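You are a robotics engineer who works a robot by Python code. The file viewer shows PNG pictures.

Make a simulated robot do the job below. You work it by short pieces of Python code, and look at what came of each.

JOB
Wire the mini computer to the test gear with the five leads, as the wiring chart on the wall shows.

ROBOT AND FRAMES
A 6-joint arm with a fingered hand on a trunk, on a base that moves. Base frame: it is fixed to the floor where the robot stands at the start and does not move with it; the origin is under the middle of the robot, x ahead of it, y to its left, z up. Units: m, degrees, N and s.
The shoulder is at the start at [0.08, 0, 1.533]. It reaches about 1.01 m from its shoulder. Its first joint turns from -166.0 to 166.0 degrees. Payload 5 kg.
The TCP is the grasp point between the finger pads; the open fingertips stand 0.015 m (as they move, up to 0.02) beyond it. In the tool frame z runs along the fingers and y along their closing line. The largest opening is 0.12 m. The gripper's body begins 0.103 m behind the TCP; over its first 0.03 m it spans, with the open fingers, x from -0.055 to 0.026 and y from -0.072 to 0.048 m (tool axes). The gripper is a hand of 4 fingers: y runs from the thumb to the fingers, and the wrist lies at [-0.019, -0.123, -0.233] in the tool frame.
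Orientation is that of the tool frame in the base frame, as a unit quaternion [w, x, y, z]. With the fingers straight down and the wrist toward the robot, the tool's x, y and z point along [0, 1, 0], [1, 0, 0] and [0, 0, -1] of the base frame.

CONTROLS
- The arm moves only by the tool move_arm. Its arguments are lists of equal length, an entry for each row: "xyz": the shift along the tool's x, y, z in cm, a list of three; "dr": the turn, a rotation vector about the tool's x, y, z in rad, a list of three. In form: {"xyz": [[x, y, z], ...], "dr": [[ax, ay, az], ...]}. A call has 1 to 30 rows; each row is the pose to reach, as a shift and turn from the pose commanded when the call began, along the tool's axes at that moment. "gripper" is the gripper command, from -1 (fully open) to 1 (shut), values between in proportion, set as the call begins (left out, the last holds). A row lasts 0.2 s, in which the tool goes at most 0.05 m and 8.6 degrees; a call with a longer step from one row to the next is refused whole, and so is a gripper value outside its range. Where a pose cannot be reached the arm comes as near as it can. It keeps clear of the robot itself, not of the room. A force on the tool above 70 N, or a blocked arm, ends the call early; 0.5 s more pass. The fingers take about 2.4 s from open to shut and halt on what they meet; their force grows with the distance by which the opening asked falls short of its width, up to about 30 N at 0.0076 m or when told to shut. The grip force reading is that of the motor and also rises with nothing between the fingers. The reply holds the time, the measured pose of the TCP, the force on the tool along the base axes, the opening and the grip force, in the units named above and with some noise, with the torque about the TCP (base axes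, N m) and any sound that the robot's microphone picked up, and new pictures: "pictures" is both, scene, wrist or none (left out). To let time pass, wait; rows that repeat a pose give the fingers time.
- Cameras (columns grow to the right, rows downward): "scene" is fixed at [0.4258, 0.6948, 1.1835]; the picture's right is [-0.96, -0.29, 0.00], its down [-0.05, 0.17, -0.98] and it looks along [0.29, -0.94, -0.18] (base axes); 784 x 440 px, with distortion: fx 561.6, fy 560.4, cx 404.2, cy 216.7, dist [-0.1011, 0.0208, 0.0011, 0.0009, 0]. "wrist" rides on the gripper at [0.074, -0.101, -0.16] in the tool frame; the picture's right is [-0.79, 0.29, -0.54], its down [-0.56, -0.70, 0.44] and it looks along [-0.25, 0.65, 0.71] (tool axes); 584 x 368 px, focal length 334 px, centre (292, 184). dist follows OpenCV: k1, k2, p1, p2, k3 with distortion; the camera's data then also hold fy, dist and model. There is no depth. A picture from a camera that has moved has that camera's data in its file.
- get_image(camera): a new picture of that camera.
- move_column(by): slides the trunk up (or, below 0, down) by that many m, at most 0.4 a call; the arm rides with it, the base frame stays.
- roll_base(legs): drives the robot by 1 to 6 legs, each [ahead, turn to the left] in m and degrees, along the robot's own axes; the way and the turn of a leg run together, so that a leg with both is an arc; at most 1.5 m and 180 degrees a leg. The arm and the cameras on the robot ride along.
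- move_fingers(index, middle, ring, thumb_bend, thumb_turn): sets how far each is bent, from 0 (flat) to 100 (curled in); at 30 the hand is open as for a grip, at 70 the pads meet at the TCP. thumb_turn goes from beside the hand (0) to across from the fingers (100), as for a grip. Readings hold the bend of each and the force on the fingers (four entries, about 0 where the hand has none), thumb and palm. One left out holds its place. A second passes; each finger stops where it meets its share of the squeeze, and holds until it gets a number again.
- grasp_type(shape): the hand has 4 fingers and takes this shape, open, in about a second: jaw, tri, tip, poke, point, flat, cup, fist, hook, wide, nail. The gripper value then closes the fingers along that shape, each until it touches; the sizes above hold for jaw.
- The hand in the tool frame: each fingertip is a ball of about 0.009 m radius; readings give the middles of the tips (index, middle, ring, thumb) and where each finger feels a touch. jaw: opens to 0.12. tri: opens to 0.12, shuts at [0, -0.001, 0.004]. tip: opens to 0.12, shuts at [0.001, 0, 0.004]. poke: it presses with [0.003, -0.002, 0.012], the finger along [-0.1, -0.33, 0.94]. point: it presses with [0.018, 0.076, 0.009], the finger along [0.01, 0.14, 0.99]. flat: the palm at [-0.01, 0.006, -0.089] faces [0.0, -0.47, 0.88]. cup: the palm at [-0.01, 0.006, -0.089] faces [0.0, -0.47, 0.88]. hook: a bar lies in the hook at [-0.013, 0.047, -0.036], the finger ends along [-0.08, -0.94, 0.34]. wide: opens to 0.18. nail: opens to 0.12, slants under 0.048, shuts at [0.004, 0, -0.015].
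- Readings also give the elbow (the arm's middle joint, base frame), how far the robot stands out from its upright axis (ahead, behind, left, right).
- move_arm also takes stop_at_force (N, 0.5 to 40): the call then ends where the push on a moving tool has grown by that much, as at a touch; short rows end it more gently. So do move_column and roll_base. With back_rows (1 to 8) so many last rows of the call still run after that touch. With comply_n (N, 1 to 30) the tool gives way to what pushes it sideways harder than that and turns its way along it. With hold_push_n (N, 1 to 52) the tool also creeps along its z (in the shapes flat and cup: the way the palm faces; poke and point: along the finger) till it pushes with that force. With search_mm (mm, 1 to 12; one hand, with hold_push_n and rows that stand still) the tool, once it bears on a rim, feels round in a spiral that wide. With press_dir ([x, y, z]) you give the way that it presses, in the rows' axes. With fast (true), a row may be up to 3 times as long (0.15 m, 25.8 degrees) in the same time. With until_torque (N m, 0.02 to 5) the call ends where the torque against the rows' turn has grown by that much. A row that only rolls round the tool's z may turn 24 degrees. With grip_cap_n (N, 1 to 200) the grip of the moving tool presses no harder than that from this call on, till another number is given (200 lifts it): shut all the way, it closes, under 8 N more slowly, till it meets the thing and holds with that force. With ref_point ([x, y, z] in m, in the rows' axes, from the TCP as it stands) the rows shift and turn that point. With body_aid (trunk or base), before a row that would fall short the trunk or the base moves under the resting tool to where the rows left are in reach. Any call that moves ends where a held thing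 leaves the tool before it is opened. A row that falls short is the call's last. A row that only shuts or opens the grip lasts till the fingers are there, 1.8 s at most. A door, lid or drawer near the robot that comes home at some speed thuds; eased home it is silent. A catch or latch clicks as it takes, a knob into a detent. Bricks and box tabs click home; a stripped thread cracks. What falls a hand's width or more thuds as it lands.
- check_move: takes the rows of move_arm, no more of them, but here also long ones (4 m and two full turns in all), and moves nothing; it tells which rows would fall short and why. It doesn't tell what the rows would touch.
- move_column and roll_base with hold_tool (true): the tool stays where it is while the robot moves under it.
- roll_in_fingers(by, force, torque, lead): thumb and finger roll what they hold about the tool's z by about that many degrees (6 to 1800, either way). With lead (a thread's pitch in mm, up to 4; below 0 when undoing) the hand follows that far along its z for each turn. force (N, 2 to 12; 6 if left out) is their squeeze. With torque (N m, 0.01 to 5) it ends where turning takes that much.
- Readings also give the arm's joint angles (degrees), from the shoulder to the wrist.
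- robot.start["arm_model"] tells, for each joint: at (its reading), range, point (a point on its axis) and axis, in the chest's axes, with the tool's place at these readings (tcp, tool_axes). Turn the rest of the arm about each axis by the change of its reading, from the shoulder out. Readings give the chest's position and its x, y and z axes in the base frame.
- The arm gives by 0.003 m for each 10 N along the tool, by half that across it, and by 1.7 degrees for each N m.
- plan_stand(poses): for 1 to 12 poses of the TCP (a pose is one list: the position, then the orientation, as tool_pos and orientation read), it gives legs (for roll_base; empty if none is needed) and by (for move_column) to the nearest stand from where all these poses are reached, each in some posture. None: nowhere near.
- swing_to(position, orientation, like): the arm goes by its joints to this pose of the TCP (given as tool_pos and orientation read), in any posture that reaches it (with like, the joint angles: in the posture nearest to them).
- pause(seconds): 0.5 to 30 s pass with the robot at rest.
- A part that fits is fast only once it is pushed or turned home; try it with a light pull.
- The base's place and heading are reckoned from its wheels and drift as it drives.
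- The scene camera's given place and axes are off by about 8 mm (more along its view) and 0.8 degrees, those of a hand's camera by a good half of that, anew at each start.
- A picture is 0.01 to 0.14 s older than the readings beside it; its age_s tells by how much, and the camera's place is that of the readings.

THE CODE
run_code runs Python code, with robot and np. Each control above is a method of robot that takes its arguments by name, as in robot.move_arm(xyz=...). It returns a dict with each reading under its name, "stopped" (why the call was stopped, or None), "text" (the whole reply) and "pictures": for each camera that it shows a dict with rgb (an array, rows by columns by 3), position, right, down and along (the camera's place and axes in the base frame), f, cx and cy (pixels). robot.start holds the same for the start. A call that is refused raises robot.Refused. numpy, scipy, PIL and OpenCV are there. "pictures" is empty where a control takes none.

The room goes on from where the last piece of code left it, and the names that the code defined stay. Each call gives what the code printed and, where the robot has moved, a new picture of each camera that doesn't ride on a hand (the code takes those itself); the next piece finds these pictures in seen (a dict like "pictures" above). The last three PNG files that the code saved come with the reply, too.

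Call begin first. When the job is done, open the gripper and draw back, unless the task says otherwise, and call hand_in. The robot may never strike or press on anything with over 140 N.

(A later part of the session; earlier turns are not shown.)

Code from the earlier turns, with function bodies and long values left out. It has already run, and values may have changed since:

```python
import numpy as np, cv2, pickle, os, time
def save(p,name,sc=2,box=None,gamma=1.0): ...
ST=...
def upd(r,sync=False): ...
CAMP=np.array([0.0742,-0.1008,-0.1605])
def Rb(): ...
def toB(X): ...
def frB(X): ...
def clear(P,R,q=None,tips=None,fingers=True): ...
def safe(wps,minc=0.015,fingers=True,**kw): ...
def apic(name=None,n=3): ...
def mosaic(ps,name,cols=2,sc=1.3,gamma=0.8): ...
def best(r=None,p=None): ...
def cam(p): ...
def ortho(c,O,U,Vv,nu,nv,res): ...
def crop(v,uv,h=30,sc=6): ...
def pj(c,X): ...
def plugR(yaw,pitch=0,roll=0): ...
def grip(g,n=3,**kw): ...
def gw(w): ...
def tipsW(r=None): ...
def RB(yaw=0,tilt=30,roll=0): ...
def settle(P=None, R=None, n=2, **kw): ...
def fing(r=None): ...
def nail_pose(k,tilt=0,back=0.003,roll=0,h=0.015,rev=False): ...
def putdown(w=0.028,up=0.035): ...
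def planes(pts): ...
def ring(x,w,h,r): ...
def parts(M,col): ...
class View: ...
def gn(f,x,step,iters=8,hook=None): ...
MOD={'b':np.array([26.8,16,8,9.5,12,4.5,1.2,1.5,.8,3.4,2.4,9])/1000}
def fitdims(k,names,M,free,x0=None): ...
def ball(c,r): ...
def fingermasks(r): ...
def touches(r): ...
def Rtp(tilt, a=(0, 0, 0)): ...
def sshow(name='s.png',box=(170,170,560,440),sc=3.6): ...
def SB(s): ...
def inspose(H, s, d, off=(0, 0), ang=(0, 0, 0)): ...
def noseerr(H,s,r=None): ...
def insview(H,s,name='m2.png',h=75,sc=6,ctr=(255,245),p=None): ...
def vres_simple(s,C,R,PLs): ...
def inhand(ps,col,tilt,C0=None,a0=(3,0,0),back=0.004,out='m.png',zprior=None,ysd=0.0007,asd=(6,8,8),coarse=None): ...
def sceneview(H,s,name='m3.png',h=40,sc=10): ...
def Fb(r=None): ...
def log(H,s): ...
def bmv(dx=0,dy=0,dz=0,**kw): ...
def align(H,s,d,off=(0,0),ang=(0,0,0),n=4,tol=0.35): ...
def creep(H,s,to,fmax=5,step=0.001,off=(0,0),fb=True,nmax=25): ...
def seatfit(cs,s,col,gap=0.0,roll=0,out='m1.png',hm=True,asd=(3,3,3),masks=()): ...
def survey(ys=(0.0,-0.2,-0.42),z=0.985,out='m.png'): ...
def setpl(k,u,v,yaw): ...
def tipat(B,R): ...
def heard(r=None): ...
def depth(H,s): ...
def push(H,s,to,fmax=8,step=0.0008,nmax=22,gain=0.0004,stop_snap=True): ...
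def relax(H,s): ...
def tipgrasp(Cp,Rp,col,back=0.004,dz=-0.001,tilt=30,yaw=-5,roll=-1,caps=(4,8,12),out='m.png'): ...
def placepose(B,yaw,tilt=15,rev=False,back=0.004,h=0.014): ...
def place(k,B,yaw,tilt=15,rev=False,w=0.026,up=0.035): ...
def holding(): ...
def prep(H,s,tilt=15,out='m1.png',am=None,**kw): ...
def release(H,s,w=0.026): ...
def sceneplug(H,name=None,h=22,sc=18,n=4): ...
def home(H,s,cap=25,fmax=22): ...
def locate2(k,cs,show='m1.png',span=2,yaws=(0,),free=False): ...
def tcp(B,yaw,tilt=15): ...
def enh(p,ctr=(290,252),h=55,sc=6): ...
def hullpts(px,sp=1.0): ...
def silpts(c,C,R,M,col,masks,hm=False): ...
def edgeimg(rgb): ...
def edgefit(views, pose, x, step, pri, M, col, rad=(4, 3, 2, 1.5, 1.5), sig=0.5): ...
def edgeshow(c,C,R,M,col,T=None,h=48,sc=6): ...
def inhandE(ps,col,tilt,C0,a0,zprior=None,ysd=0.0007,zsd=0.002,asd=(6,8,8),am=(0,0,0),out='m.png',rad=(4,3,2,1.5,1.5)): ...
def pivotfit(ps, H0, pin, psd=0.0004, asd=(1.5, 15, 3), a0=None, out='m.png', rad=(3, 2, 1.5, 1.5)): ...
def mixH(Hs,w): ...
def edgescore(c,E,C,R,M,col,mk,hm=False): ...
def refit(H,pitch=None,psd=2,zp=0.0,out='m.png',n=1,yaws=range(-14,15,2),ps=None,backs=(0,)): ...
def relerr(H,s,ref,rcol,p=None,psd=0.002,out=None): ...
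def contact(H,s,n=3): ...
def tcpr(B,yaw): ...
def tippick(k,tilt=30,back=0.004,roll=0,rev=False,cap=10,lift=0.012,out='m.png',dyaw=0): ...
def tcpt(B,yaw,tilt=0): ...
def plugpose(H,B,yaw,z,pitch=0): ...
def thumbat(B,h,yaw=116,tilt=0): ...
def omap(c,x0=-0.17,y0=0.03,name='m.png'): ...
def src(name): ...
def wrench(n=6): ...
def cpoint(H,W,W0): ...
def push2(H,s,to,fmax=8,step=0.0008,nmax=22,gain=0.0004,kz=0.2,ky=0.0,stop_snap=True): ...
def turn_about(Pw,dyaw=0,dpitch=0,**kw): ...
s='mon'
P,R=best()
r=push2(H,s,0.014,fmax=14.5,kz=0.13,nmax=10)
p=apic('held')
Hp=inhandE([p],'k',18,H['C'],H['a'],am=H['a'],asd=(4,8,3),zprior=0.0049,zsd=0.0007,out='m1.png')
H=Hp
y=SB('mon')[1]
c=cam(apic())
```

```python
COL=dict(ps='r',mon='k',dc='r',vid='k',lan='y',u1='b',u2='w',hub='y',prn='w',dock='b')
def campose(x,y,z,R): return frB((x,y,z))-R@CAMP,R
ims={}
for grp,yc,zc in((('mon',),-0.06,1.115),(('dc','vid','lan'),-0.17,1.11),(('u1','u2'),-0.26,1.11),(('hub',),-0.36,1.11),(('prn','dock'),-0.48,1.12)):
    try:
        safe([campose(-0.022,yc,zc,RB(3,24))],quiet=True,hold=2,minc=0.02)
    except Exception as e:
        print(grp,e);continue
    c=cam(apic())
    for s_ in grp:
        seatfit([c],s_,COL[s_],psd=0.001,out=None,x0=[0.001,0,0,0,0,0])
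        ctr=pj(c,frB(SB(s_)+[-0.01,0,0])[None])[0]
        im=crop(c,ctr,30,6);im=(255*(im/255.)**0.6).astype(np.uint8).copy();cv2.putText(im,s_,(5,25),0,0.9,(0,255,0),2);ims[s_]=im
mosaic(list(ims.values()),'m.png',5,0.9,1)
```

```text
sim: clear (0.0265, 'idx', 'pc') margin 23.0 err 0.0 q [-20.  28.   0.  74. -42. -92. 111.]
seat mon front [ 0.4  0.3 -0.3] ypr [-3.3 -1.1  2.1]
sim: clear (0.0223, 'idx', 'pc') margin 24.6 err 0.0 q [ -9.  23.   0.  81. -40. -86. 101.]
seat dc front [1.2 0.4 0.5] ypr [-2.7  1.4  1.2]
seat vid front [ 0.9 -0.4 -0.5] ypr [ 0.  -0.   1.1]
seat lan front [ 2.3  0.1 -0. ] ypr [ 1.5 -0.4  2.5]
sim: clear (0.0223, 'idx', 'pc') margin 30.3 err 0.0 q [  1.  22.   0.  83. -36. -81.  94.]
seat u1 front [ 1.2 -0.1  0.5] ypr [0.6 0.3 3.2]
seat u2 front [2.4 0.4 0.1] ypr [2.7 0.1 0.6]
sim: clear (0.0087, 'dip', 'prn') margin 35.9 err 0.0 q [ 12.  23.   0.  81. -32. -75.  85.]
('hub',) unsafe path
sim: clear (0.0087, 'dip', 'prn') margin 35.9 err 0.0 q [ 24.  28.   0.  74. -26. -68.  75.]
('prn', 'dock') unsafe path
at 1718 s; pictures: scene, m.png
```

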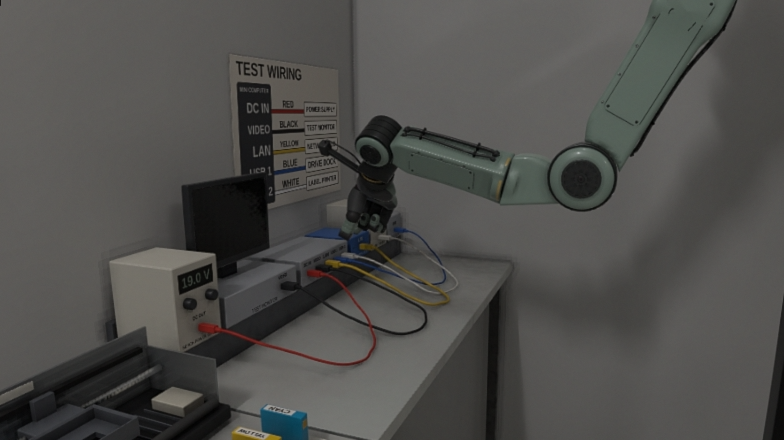

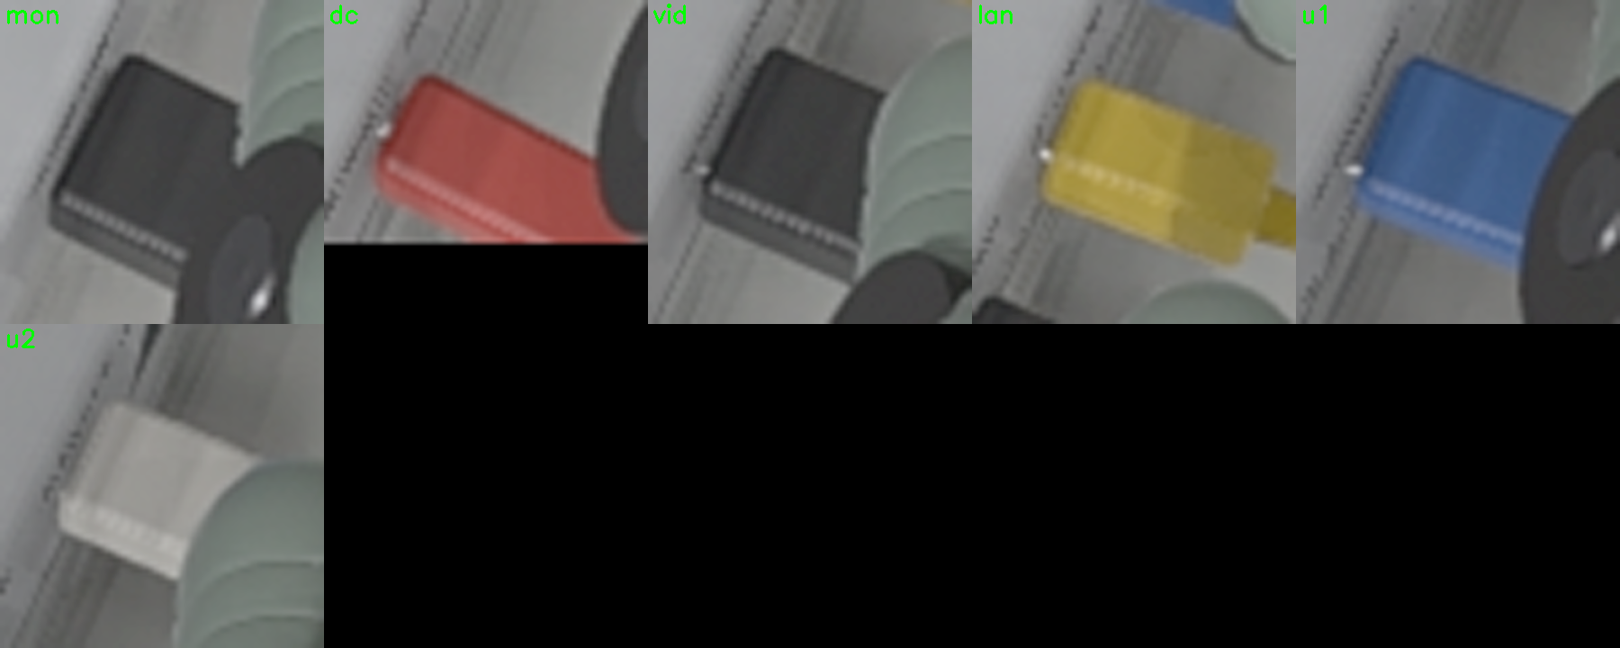

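```python
ims={};CS={}
for s_ in ('u2','u1','lan','vid','dc','mon'):
    y=SB(s_)[1]
    R=RB(-2,14)
    try:
        safe([campose(-0.001,y+0.125,1.118,R)],quiet=True,hold=2,minc=0.012)
    except Exception as e:
        print(s_,e);continue
    c=cam(apic(n=4));CS[s_]=c
    O=frB(SB(s_)+[0.012,0.02,0.002]);im=ortho(c,O,Rb()@[-1,0,0],Rb()@[0,-1,0],450,400,0.0001)
    im=(255*(im/255.)**0.6).astype(np.uint8).copy();cv2.putText(im,s_,(5,25),0,0.9,(0,255,0),2)
    for x in range(0,450,10): cv2.line(im,(x,385),(x,399),(0,255,0))
    ims[s_]=im;print(s_,toB(c['position']))
mosaic(list(ims.values()),'m.png',3,1,1)
```

```text
sim: clear (0.0325, 'idx', 'pc') margin 19.9 err 0.0 q [ -2.  27.   0.  80. -38. -95.  93.]
u2 [ 0.0006 -0.2491  1.1113]
sim: clear (0.0394, 'cam', 'mon') margin 17.9 err 0.0 q [ -6.  27.   0.  79. -39. -97.  96.]
u1 [ 0.0003 -0.2135  1.1108]
sim: clear (0.0366, 'cam', 'mon') margin 16.3 err 0.0 q [ -9.  28.   0.  77. -40. -99.  99.]
lan [ 0.0013 -0.1775  1.1123]
sim: clear (0.0366, 'cam', 'mon') margin 14.8 err 0.0 q [ -13.   29.    0.   75.  -40. -100.  102.]
vid [ 0.0012 -0.1432  1.1124]
sim: clear (0.0366, 'cam', 'mon') margin 13.5 err 0.0 q [ -16.   31.    0.   73.  -40. -101.  105.]
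dc [ 0.0011 -0.1089  1.1114]
sim: clear (0.0366, 'cam', 'mon') margin 11.7 err 0.0 q [ -24.   36.    0.   64.  -40. -103.  114.]
mon [ 0.0016 -0.0237  1.1115]
at 1725 s; pictures: scene, m.png
```

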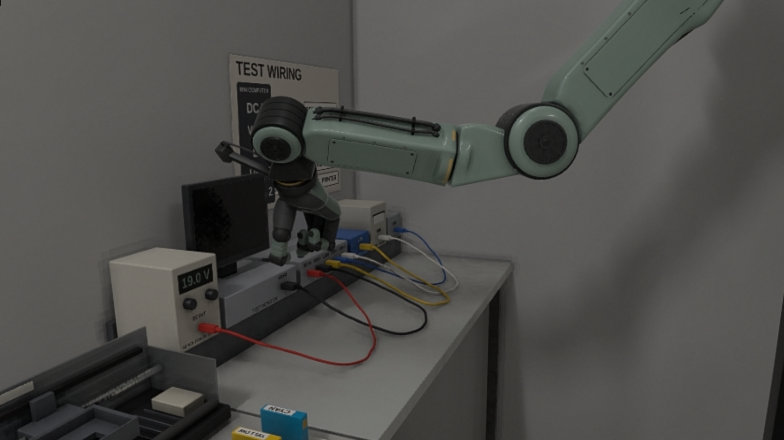

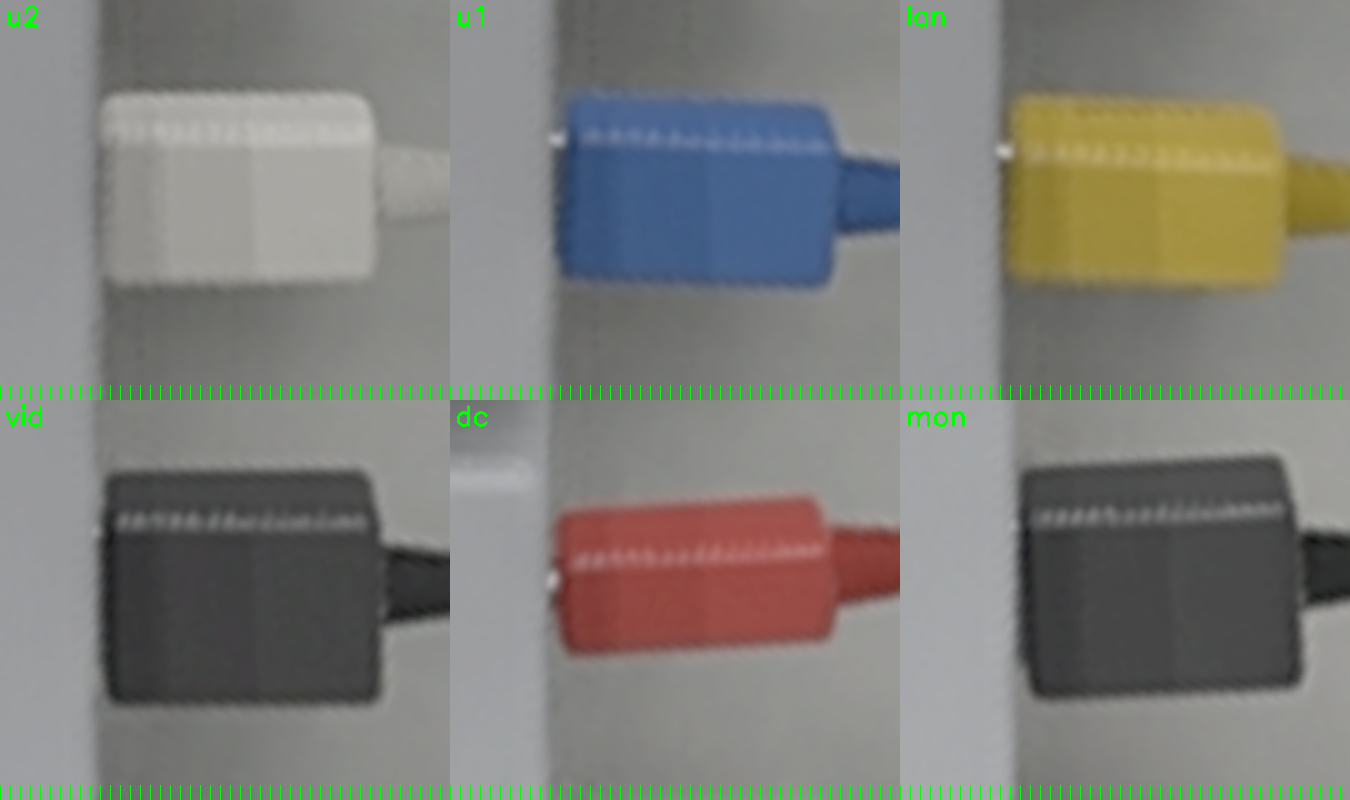

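```python
safe([(frB((-0.13,-0.2,1.0)),RB(5,25)),(frB((-0.13,-0.33,0.99)),RB(0,30))],quiet=True,hold=1)
upd(robot.grasp_type(shape='tip'));grip(gw(0.013),10,grip_cap_n=200);fing()
def astride(s,yawp,back=0.0125):
    S=SB(s)+[0.001,0.0005,0.0003];L=MOD[COL[s]][0]
    Rq=plugR(yawp,0,0);B=S+Rq@[-L-back,0,0]
    R=RB(-3,30,-2);t=np.array(ST.last['fingertips']);m=(t[0]+t[3])/2
    P=frB(B)-R@m
    safe([(P+Rb()@[-0.012,0,0.04],R),(P+Rb()@[-0.002,0,0.014],R)],quiet=True,minc=0.008,step=0.015)
    print(settle(P,R,step=0.004,n=3));fing();print(Fb().round(1),((toB(tipsW()[[0,3]])-SB(s))*1000).round(1).tolist())
astride('u1',2)
p=apic();save(enh(p,(280,250),70,6),'m.png',1)
```

```text
sim: clear (0.0702, 'dip', 'pc') margin 9.6 err 0.0 q [ -4.   7.   0. 112. -40. -92.  95.]
  tips [0.0018, 0.0163, 0.0049] [-0.0003, -0.016, 0.0034] ff [0.0, 0.0, 0.1, 0.0, 0.1, 0.0] w 0.0114 [] 
sim: clear (0.0317, 'thumb', 'pc') margin 25.3 err 0.0 q [ -5.  17.   0.  84. -44. -81. 108.]
[ 0.1059 -1.1468 -0.6066]
  tips [0.0018, 0.0163, 0.0049] [-0.0003, -0.016, 0.0034] ff [0.1, 0.0, 0.0, 0.1, 0.1, 0.0] w 0.0114 [] 
[ 0.1  0.1 -0.3] [[-38.5, -18.2, 0.2], [-39.3, 14.1, -0.8]]
at 1738 s; pictures: scene, m.png
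```

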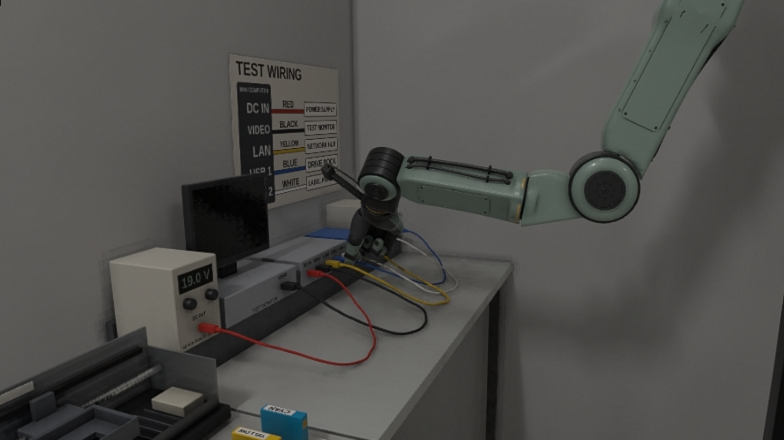

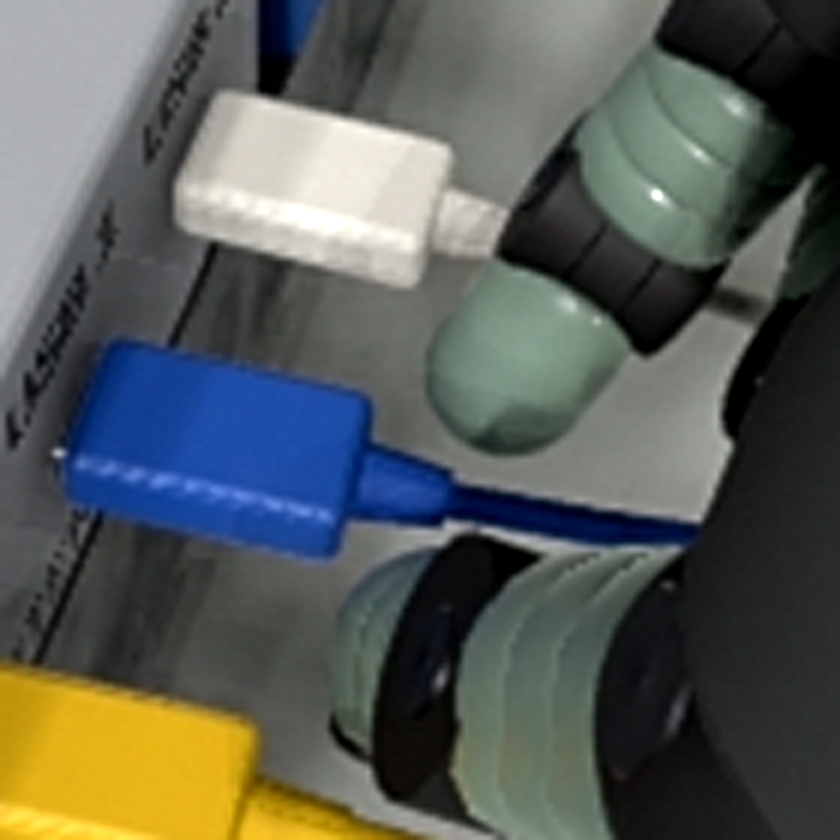

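```python
def tipsB(s): return ((toB(tipsW()[[0,3]])-SB(s))*1000).round(1).tolist()
def presshome(s,fmax=11,nmax=16,w=0.0055):
    grip(gw(w),5);fing()
    for i in range(nmax):
        F=Fb()
        if -F[0]>fmax or ST.last['stopped']: break
        lat=np.sign(F[1:])*np.maximum(np.abs(F[1:])-0.5,0);c=np.clip(lat*0.0003,-0.0005,0.0005)
        bmv(0.001,*c,hold=2);print(Fb().round(1),ST.last['finger forces'][0],ST.last['finger forces'][4],tipsB(s),heard(),ST.last['stopped'] or '')
        if np.mean(tipsB(s),0)[0]>-29: break
p0=apic()
bmv(0,0.0012,0.0004,hold=2);presshome('u1')
p=apic();mosaic([enh(p0,(270,250),60,6),enh(p,(270,250),60,6)],'m.png',2,1,1)
```

```text
tips [0.0035, 0.0098, 0.0033] [-0.0003, -0.0099, 0.0016] ff [1.8, 0.1, 0.0, 0.0, 1.1, 0.0] w 0.0062 ['touch: [[0.0028, 0.0015, 0.0077], -, -, [0.0027, -0.0028, 0.0083]]'] 
[-1.6 -0.1  0.6] 0.3 0.6 [[-37.2, -10.9, 1.5], [-39.4, 10.7, 0.7]] [] 
[-0.8 -0.3  0.1] 0.7 0.3 [[-36.0, -10.8, 2.2], [-38.2, 10.8, 1.4]] [] 
[-1.3 -0.2  0.3] 0.9 0.6 [[-35.2, -11.6, 1.8], [-37.4, 10.0, 1.0]] [] 
[-3.2 -0.3  0.2] 2.5 1.2 [[-34.0, -11.5, 1.8], [-36.2, 10.1, 1.0]] [] 
[-3.7 -1.   0.5] 2.4 1.1 [[-33.2, -11.4, 2.7], [-35.4, 10.2, 1.9]] [] 
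[-4.5 -0.8 -0.2] 3.2 1.1 [[-34.0, -12.7, 1.6], [-35.9, 10.1, 1.2]] [] 
[-5.4 -0.4  0.4] 3.5 0.9 [[-32.9, -13.5, 0.9], [-33.9, 10.9, -0.9]] [] 
[-6.4 -0.8  1.1] 6.1 1.4 [[-32.5, -11.6, 1.5], [-35.4, 10.9, 0.6]] [] 
[-9.2 -0.9  1.4] 8.8 1.3 [[-30.5, -13.2, 1.4], [-33.2, 10.7, -0.2]] [] 
[-12.3  -0.2   2.2] 10.7 2.3 [[-30.5, -13.3, 1.0], [-33.2, 10.7, -0.6]] []
at 1749 s; pictures: scene, m.png
```

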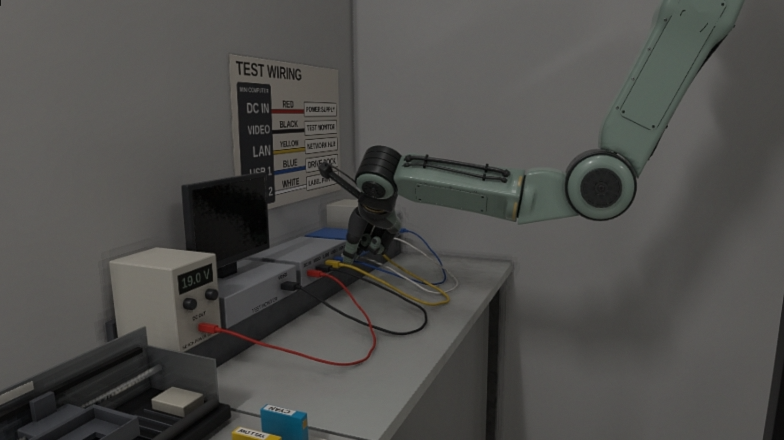

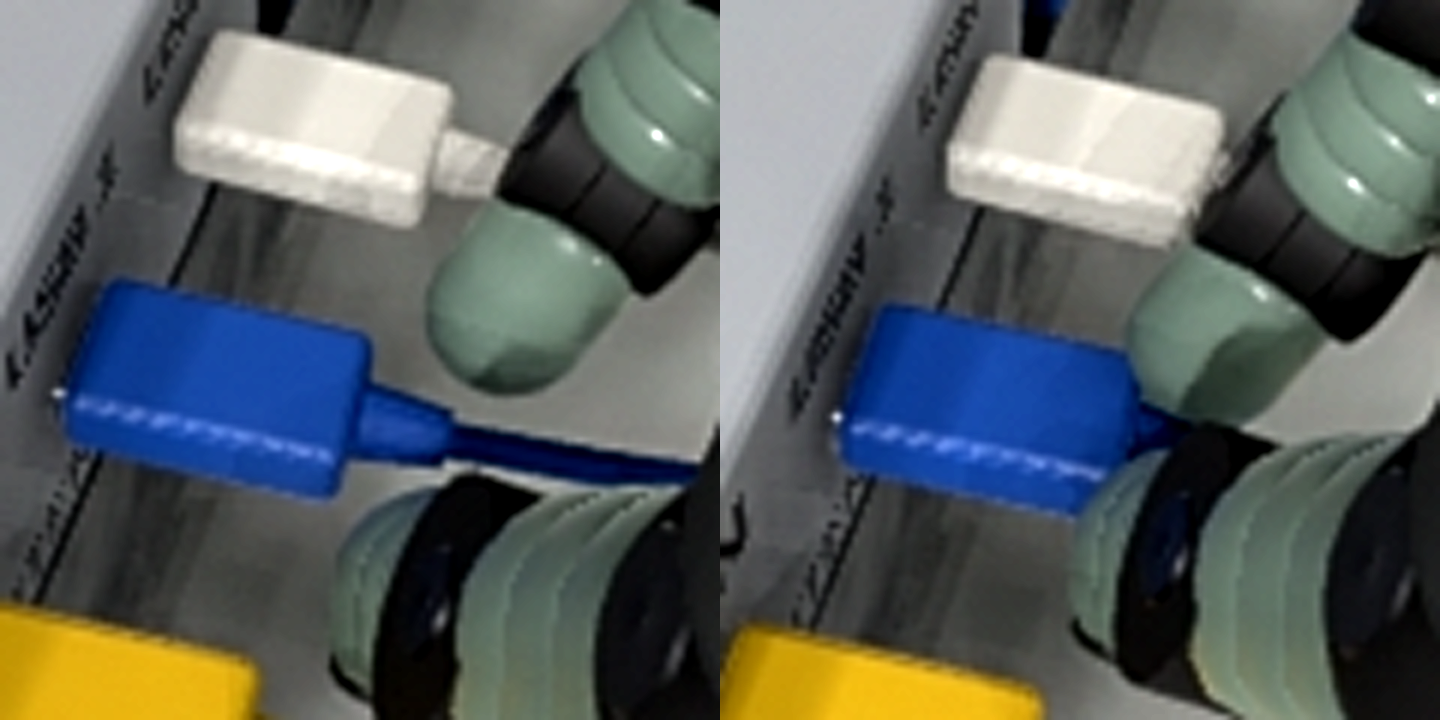

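```python
s='u1'
for i in range(3):
    bmv(0,0.0006,0.0002,hold=3);print(Fb().round(1),tipsB(s),heard())
    if Fb()[1]<-2.8: break
p=apic()
def letgo(s):
    bmv(-0.003,0,0,step=0.002,hold=2);grip(gw(0.013),5);print(Fb().round(1),ST.last['finger forces'])
    bmv(-0.003,0,0.003,step=0.003,stop_at_force=4);bmv(-0.002,0,0.014,step=0.005,stop_at_force=4);bmv(-0.01,0,0.035,step=0.012)
letgo(s)
def planeview(s_):
    y=SB(s_)[1];R=RB(-2,14)
    safe([campose(-0.001,y+0.125,1.133,R)],quiet=True,hold=2,minc=0.012)
    c=cam(apic(n=4));O=frB(SB(s_)+[0.012,0.02,0.002]);im=ortho(c,O,Rb()@[-1,0,0],Rb()@[0,-1,0],450,400,0.0001)
    im=(255*(im/255.)**0.6).astype(np.uint8).copy();cv2.putText(im,s_,(5,25),0,0.9,(0,255,0),2)
    for x in range(0,450,10): cv2.line(im,(x,385),(x,399),(0,255,0))
    return im
mosaic([ims['u1'],planeview('u1'),planeview('u2')],'m1.png',3,1,1);save(enh(p,(270,250),60,6),'m.png',1)
```

```text
[-11.8  -0.9   1.5] [[-30.6, -13.3, 1.6], [-33.3, 10.6, -0.0]] []
[-9.  -1.5  1.3] [[-30.9, -12.5, 2.6], [-33.6, 11.4, 0.9]] []
[-10.6  -1.3   1.5] [[-30.8, -12.7, 1.8], [-33.1, 10.1, 0.7]] []
[-0.4 -0.2 -0. ] [0.0, 0.0, 0.0, 0.0, 0.0, 0.0]
sim: clear (0.038, 'idx', 'pc') margin 16.3 err 0.0 q [ -6.  28.   0.  80. -39. -99.  94.]
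sim: clear (0.038, 'idx', 'pc') margin 18.3 err 0.0 q [ -2.  27.   0.  81. -38. -97.  92.]
at 1760 s; pictures: scene, m1.png, m.png
```

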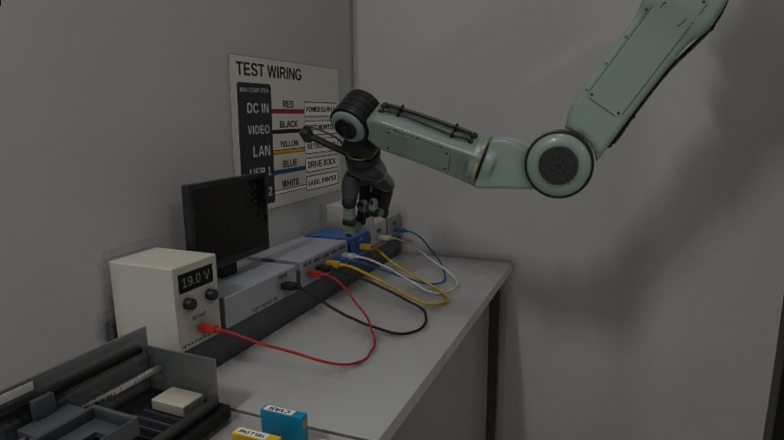

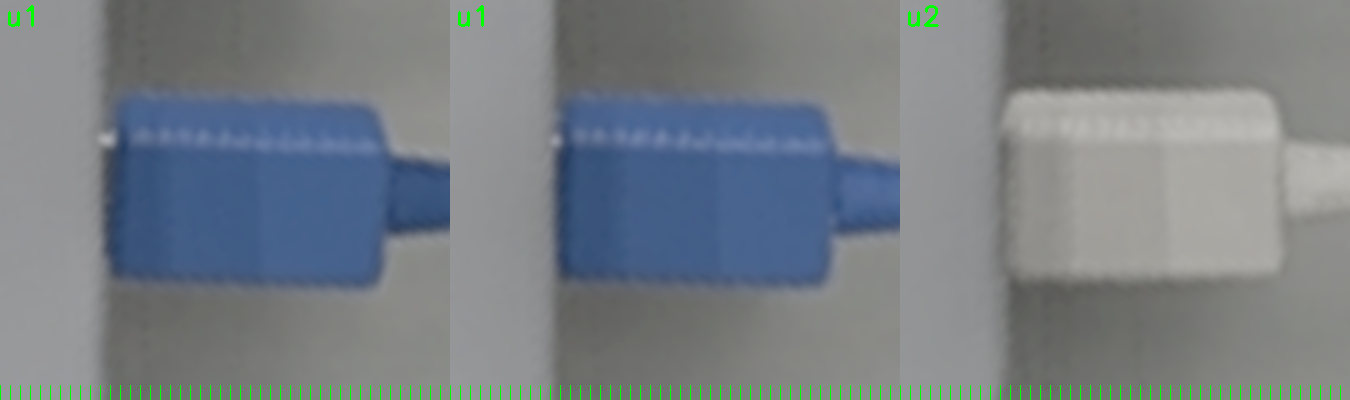

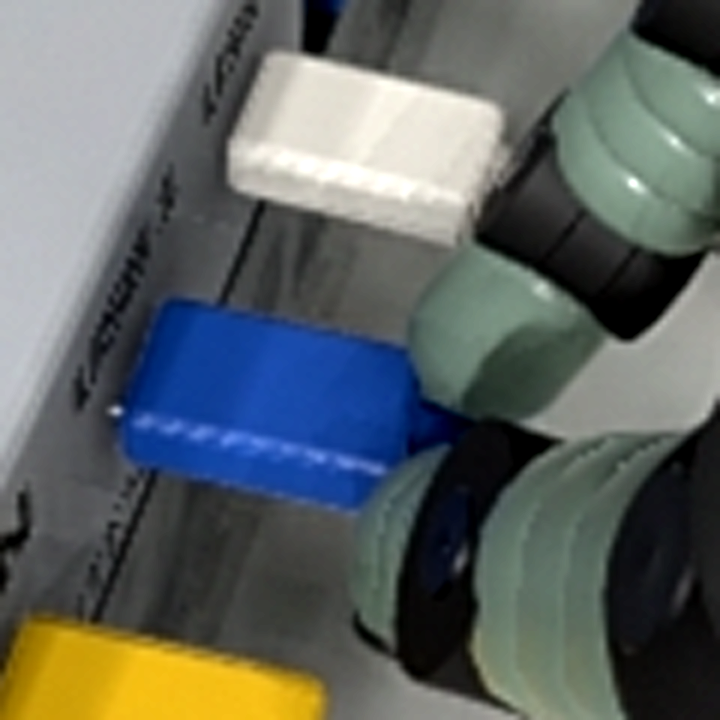

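```python
def astride(s,yawp,back=0.0115,hy=-8):
    S=SB(s)+[0.001,0.0008,0.0003];L=MOD[COL[s]][0]
    Rq=plugR(yawp,0,0);B=S+Rq@[-L-back,0,0]
    R=RB(hy,30,-2);t=np.array(ST.last['fingertips']);m=(t[0]+t[3])/2
    P=frB(B)-R@m
    safe([(P+Rb()@[-0.012,0,0.045],R),(P+Rb()@[-0.002,0,0.014],R)],quiet=True,minc=0.008,step=0.015)
    print(settle(P,R,step=0.004,n=3));fing();print(Fb().round(1),tipsB(s))
s='lan';grip(gw(0.014),3);astride(s,1.5)
p0=apic();grip(gw(0.014),1,grip_cap_n=12)
presshome(s,fmax=10.5,w=0.005)
p=apic();mosaic([enh(p0,(270,250),60,6),enh(p,(270,250),60,6)],'m.png',2,1,1)
```

```text
sim: clear (0.0296, 'thumb', 'pc') margin 21.4 err 0.0 q [-10.  20.   0.  79. -46. -86. 117.]
[ 0.1214  0.7249 -0.6924]
  tips [0.0027, 0.0161, 0.0041] [0.0003, -0.0164, 0.0033] ff [0.1, 0.0, 0.1, 0.0, 0.0, 0.1] w 0.0143 [] 
[-0.2  0.1  0.6] [[-39.3, -15.7, 0.6], [-37.4, 16.7, -1.3]]
  tips [0.0023, 0.0105, 0.0054] [0.0002, -0.012, 0.003] ff [1.5, 0.0, 0.0, 0.0, 1.6, 0.0] w 0.0055 ['touch: [[0.0027, 0.0023, 0.006], -, -, [0.0032, -0.003, 0.0059]]'] 
[-2.5  0.   0.6] 0.9 0.9 [[-37.0, -10.1, -0.4], [-37.6, 12.2, -1.4]] [] 
[-2.5 -0.   0.1] 1.3 1.1 [[-36.6, -10.2, -1.2], [-38.2, 12.3, -1.1]] [] 
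[-4.3  0.3  0.3] 1.3 1.4 [[-35.1, -10.6, -0.6], [-36.7, 11.9, -0.5]] [] 
[-3.8  0.4  0.7] 1.6 1.4 [[-34.6, -10.8, -1.2], [-36.6, 11.3, -1.9]] [] 
[-3.8  0.2  0.4] 1.7 1.7 [[-34.0, -10.5, -1.3], [-36.0, 11.6, -2.0]] [] 
[-4.   0.6  0.3] 1.9 1.8 [[-33.6, -10.6, -1.6], [-35.6, 11.4, -2.2]] [] 
[-4.5  0.3  0.2] 2.3 2.1 [[-32.7, -10.4, -1.2], [-34.7, 11.6, -1.9]] [] 
[-6.3 -0.1  0.6] 3.5 2.4 [[-31.6, -11.3, -0.6], [-33.6, 10.8, -1.3]] [] 
[-7.8  0.1  0.8] 4.4 3.2 [[-31.4, -11.3, -1.7], [-34.2, 9.9, -1.8]] [] 
[-8.7 -0.3  0.6] 5.4 3.1 [[-31.7, -12.2, -2.6], [-34.2, 9.9, -2.1]] [] 
[-11.4  -0.5   1.4] 7.1 3.4 [[-30.4, -11.8, -2.6], [-33.1, 10.6, -3.3]] []
at 1776 s; pictures: scene, m.png
```

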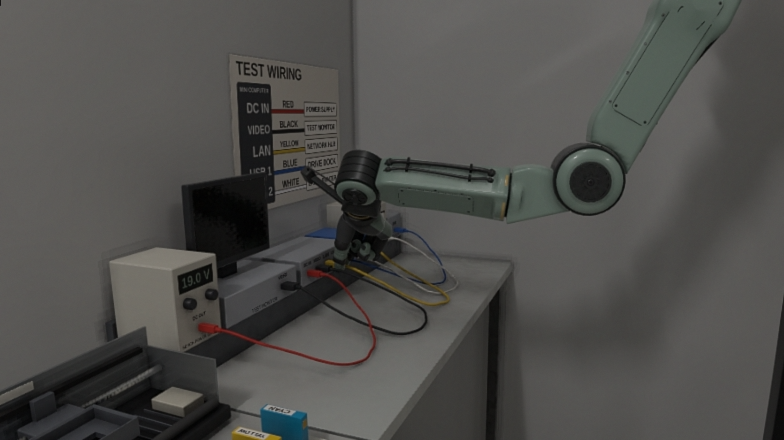

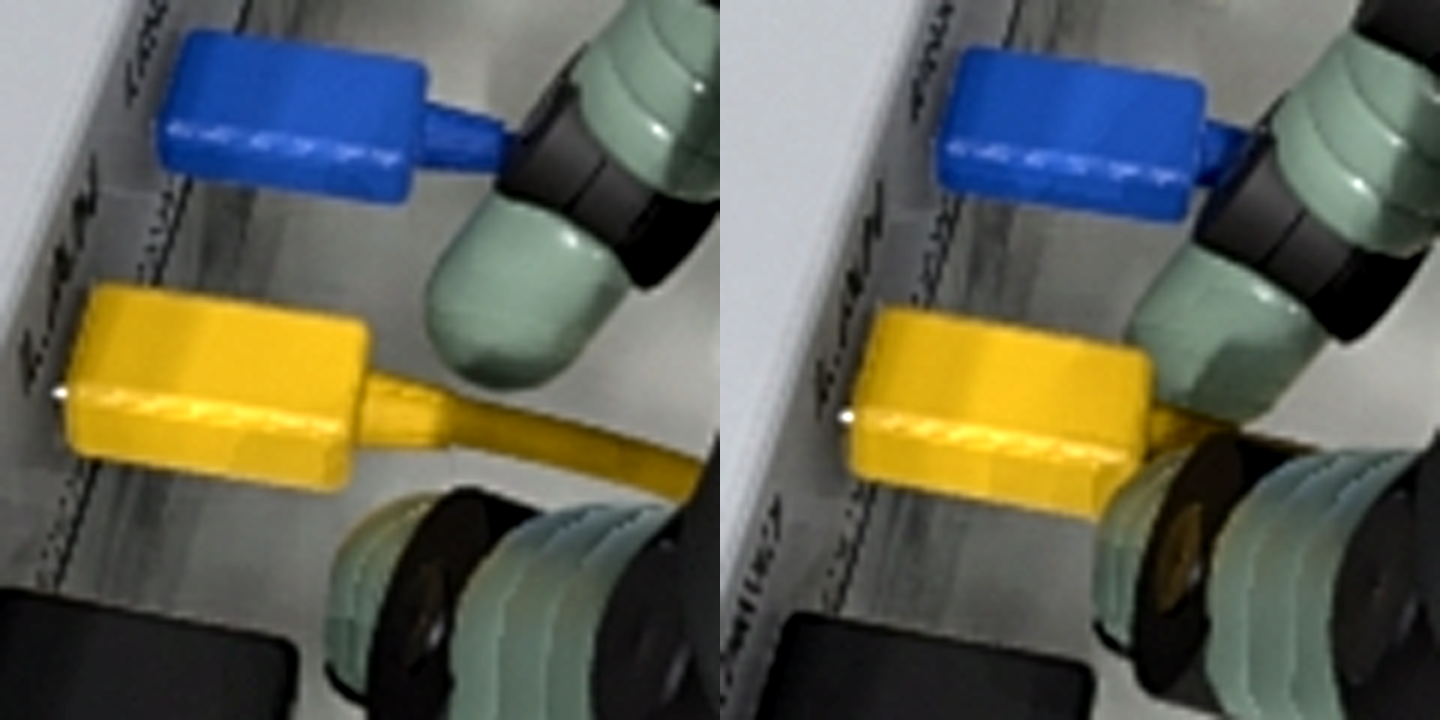

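```python
for d in((0.0007,0.0005,0.0006),(0.0005,0.0005,0.0004)):
    bmv(*d,hold=3);print(Fb().round(1),tipsB(s),heard())
    if Fb()[0]<-14: break
letgo(s)
s='dc';grip(gw(0.014),3);astride(s,-2.5)
p0=apic()
presshome(s,fmax=10.5,w=0.003)
p=apic();mosaic([enh(p0,(270,250),60,6),enh(p,(270,250),60,6)],'m.png',2,1,1)
```

```text
[-12.1  -0.5   1.1] [[-30.2, -10.9, -2.3], [-32.8, 11.5, -3.1]] []
[-12.1  -1.4   1. ] [[-30.2, -11.0, -2.4], [-32.9, 11.4, -3.2]] []
[-1.1 -0.4  0. ] [0.0, 0.0, 0.0, 0.1, 1.8, 0.1]
sim: clear (0.0294, 'thumb', 'pc') margin 19.7 err 0.0 q [-17.  23.   0.  75. -48. -91. 123.]
[ 0.0358 -0.3626  0.0373]
  tips [0.0021, 0.0156, 0.005] [-0.0003, -0.0165, 0.004] ff [0.1, 0.1, 0.0, 0.0, 0.0, 0.0] w 0.0122 [] 
[-0.  -0.8 -0.5] [[-39.2, -13.9, 1.1], [-37.0, 18.2, -0.4]]
  tips [0.003, 0.0093, 0.0053] [-0.0005, -0.0108, 0.003] ff [2.5, 0.0, 0.1, 0.1, 1.9, 0.2] w 0.002 ['touch: [[0.0033, 0.0023, 0.0071], -, -, [0.0034, -0.0043, 0.0072]]'] 
[-2.6  0.2  0.4] 1.5 1.3 [[-37.3, -7.9, -0.4], [-38.9, 12.6, -1.5]] [] 
[-3.4  0.2  0.6] 1.4 1.8 [[-36.5, -8.4, 1.0], [-37.7, 12.9, -0.1]] [] 
[-3.3  0.2  0.7] 2.1 1.7 [[-35.3, -9.4, 0.2], [-36.5, 12.0, -0.9]] [] 
[-2.8 -0.3  0.6] 2.0 1.7 [[-35.3, -9.4, 0.2], [-36.5, 12.0, -0.9]] [] 
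[-2.6  0.1  0.9] 2.0 1.8 [[-34.3, -9.3, 0.5], [-34.9, 13.2, -0.9]] [] 
[-2.9 -0.3  0.8] 2.4 1.9 [[-32.7, -9.5, 0.8], [-33.2, 13.0, -0.5]] [] 
[-4.2  0.2  0.2] 3.1 1.9 [[-32.6, -9.4, 1.3], [-33.1, 13.1, -0.1]] [] 
[-5.2 -0.2  0.1] 3.4 2.3 [[-32.0, -10.1, 1.0], [-32.5, 12.4, -0.3]] [] 
[-5.   0.1  0.3] 3.6 2.3 [[-32.0, -10.1, 1.0], [-32.5, 12.4, -0.3]] [] 
[-7.2  0.5  1. ] 4.5 3.0 [[-31.3, -10.8, 0.8], [-33.1, 10.8, 0.1]] [] 
[-8.8  0.5  1.2] 4.9 4.1 [[-30.9, -11.4, 0.6], [-32.0, 11.4, -0.1]] [] 
[-8.8  0.5  0.6] 4.6 4.4 [[-30.0, -12.1, 0.4], [-31.8, 12.0, -0.5]] [] 
[-9.6 -0.   1.4] 4.3 5.9 [[-29.0, -12.4, -0.4], [-32.4, 11.4, -1.0]] [] 
[-9.2 -0.4  2.2] 4.4 5.7 [[-27.9, -11.5, 0.4], [-31.3, 12.4, -0.1]] [] 
[-8.8  0.6  1.6] 3.8 6.4 [[-26.3, -12.3, -0.0], [-30.8, 11.6, -1.2]] []
at 1804 s; pictures: scene, m.png
```

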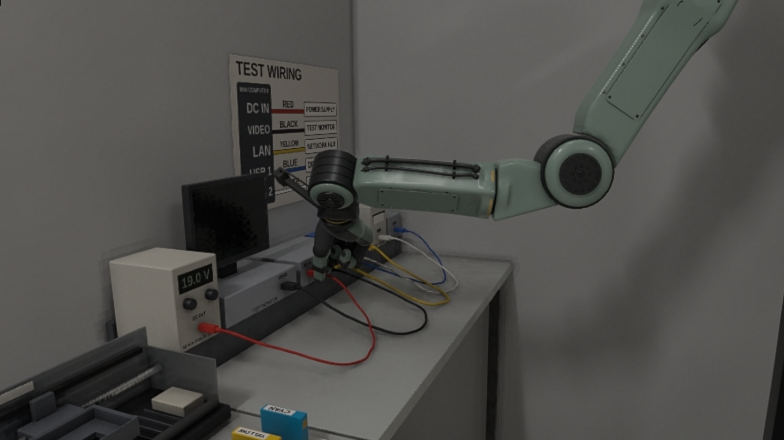

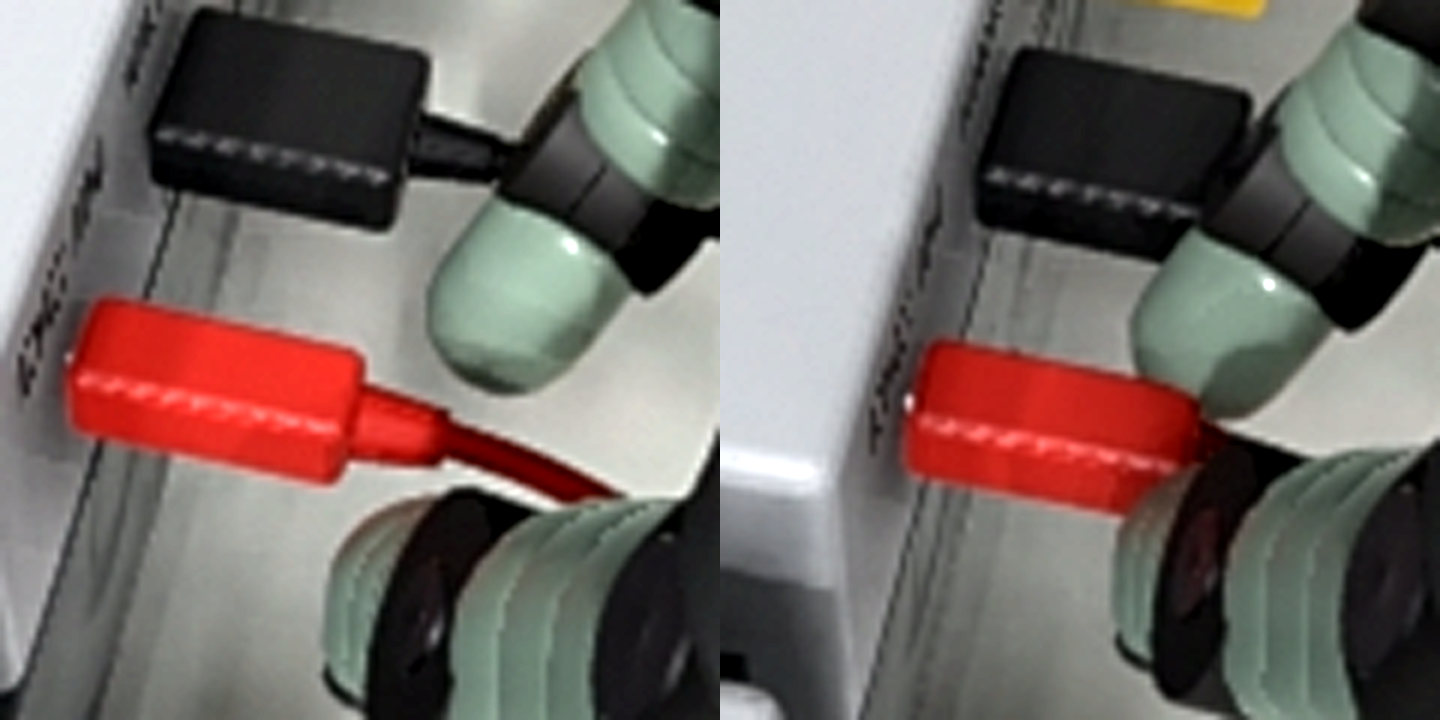

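```python
bmv(-0.0015,0,0,hold=1);grip(gw(0.016),6);print(Fb().round(1),ST.last['finger forces'])
bmv(-0.004,0,0.002,step=0.002,stop_at_force=4);bmv(-0.002,0,0.014,step=0.005,stop_at_force=4);bmv(-0.01,0,0.035,step=0.012)
mosaic([planeview(k) for k in('mon','dc','vid','lan','u1','u2')],'m.png',3,1,1)
```

```text
[-0.3 -0.1 -0. ] [0.0, 0.0, 0.0, 0.1, 0.0, 0.0]
sim: clear (0.0379, 'thumb', 'monb') margin 10.0 err 0.0 q [ -24.   36.    0.   66.  -40. -105.  112.]
sim: clear (0.0372, 'idx', 'pc') margin 10.2 err 0.0 q [ -16.   31.    0.   75.  -41. -103.  104.]
sim: clear (0.0371, 'thumb', 'pc') margin 13.0 err 0.0 q [ -12.   30.    0.   77.  -40. -102.  100.]
sim: clear (0.0371, 'thumb', 'pc') margin 14.5 err 0.0 q [  -9.   29.    0.   79.  -40. -101.   97.]
sim: clear (0.0371, 'thumb', 'pc') margin 16.2 err 0.0 q [ -6.  28.   0.  81. -39. -99.  94.]
sim: clear (0.0371, 'thumb', 'pc') margin 18.1 err 0.0 q [ -2.  27.   0.  81. -38. -97.  91.]
at 1818 s; pictures: scene, m.png
```

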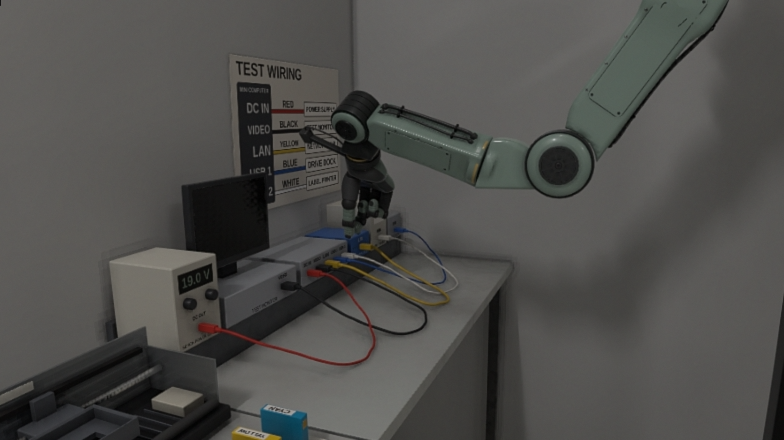

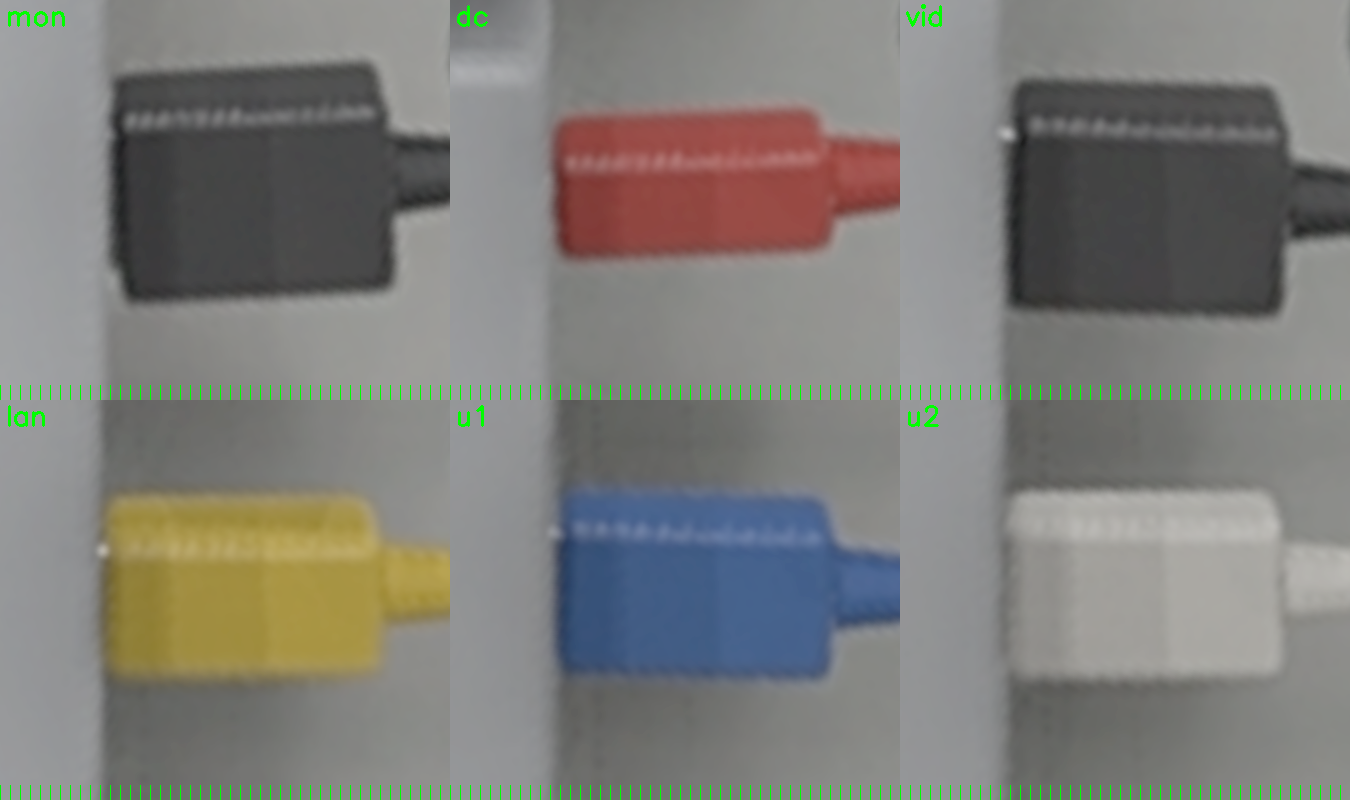

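```python
s='vid';grip(gw(0.013),4);astride(s,2,back=0.012,hy=-9)
p0=apic()
presshome(s,fmax=12,w=0.0055)
for d in((0.0004,0.0006,0.0003),(0.0003,0.0005,0.0002)):
    if Fb()[0]<-15: break
    bmv(*d,hold=3);print(Fb().round(1),tipsB(s),heard())
p=apic();mosaic([enh(p0,(270,250),60,6),enh(p,(270,250),60,6)],'m.png',2,1,1)
```

```text
sim: clear (0.0308, 'thumb', 'pc') margin 19.3 err 0.0 q [-14.  21.   0.  77. -47. -89. 121.]
[-0.6171 -0.0085 -0.6115]
  tips [0.0019, 0.0161, 0.0052] [-0.0002, -0.0164, 0.0036] ff [0.0, 0.0, 0.1, 0.0, 0.1, 0.1] w 0.0123 [] 
[ 0.  -0.1 -0.5] [[-40.5, -16.4, -2.8], [-38.1, 16.1, -3.9]]
  tips [0.001, 0.0113, 0.0047] [0.0001, -0.0098, 0.0026] ff [0.8, 0.0, 0.1, 0.0, 1.5, 0.1] w 0.006 ['touch: [[0.0045, 0.0045, 0.0049], -, -, [0.0044, -0.0018, 0.0041]]'] 
[-1.8 -0.1  0.2] 0.8 1.1 [[-39.6, -11.3, -2.6], [-38.8, 9.8, -2.2]] [] 
[-2.3 -0.2  0.4] 0.8 0.8 [[-37.9, -12.4, -2.6], [-38.5, 9.5, -3.7]] [] 
[-1.  -0.1 -0.2] 0.9 0.9 [[-36.8, -12.1, -2.1], [-37.4, 9.8, -3.2]] [] 
[-1.9  0.6  0. ] 0.8 1.4 [[-37.1, -12.4, -3.5], [-36.6, 11.6, -4.2]] [] 
[-2.9  0.5  0.3] 1.1 1.8 [[-35.9, -11.5, -2.5], [-36.2, 10.5, -3.9]] [] 
[-3.3  0.4  0.3] 1.1 2.2 [[-35.3, -12.0, -2.0], [-35.5, 10.1, -3.4]] [] 
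[-4.4  0.1  0.6] 1.7 2.8 [[-34.8, -12.2, -2.4], [-35.0, 9.9, -3.8]] [] 
[-6.2  0.1 -0. ] 2.8 3.3 [[-33.5, -11.8, -2.7], [-35.7, 11.0, -4.2]] [] 
[-7.2  0.4 -0.3] 3.6 3.5 [[-33.2, -11.7, -3.0], [-35.4, 11.0, -4.5]] [] 
[-8.1  0.5  0.1] 4.1 4.0 [[-32.2, -12.4, -1.5], [-34.4, 10.3, -3.1]] [] 
[-10.4   1.1   0.1] 6.0 4.6 [[-32.3, -12.5, -2.9], [-34.5, 10.2, -4.4]] [] 
[-12.7   0.3   0.2] 8.1 4.8 [[-31.8, -12.1, -3.2], [-35.0, 10.6, -4.8]] [] 
[-12.9   0.5   0.4] [[-32.1, -12.2, -3.3], [-35.4, 10.4, -4.9]] []
[-13.8  -0.5   0.4] [[-31.5, -11.4, -2.6], [-34.7, 10.6, -3.8]] []
at 1838 s; pictures: scene, m.png
```

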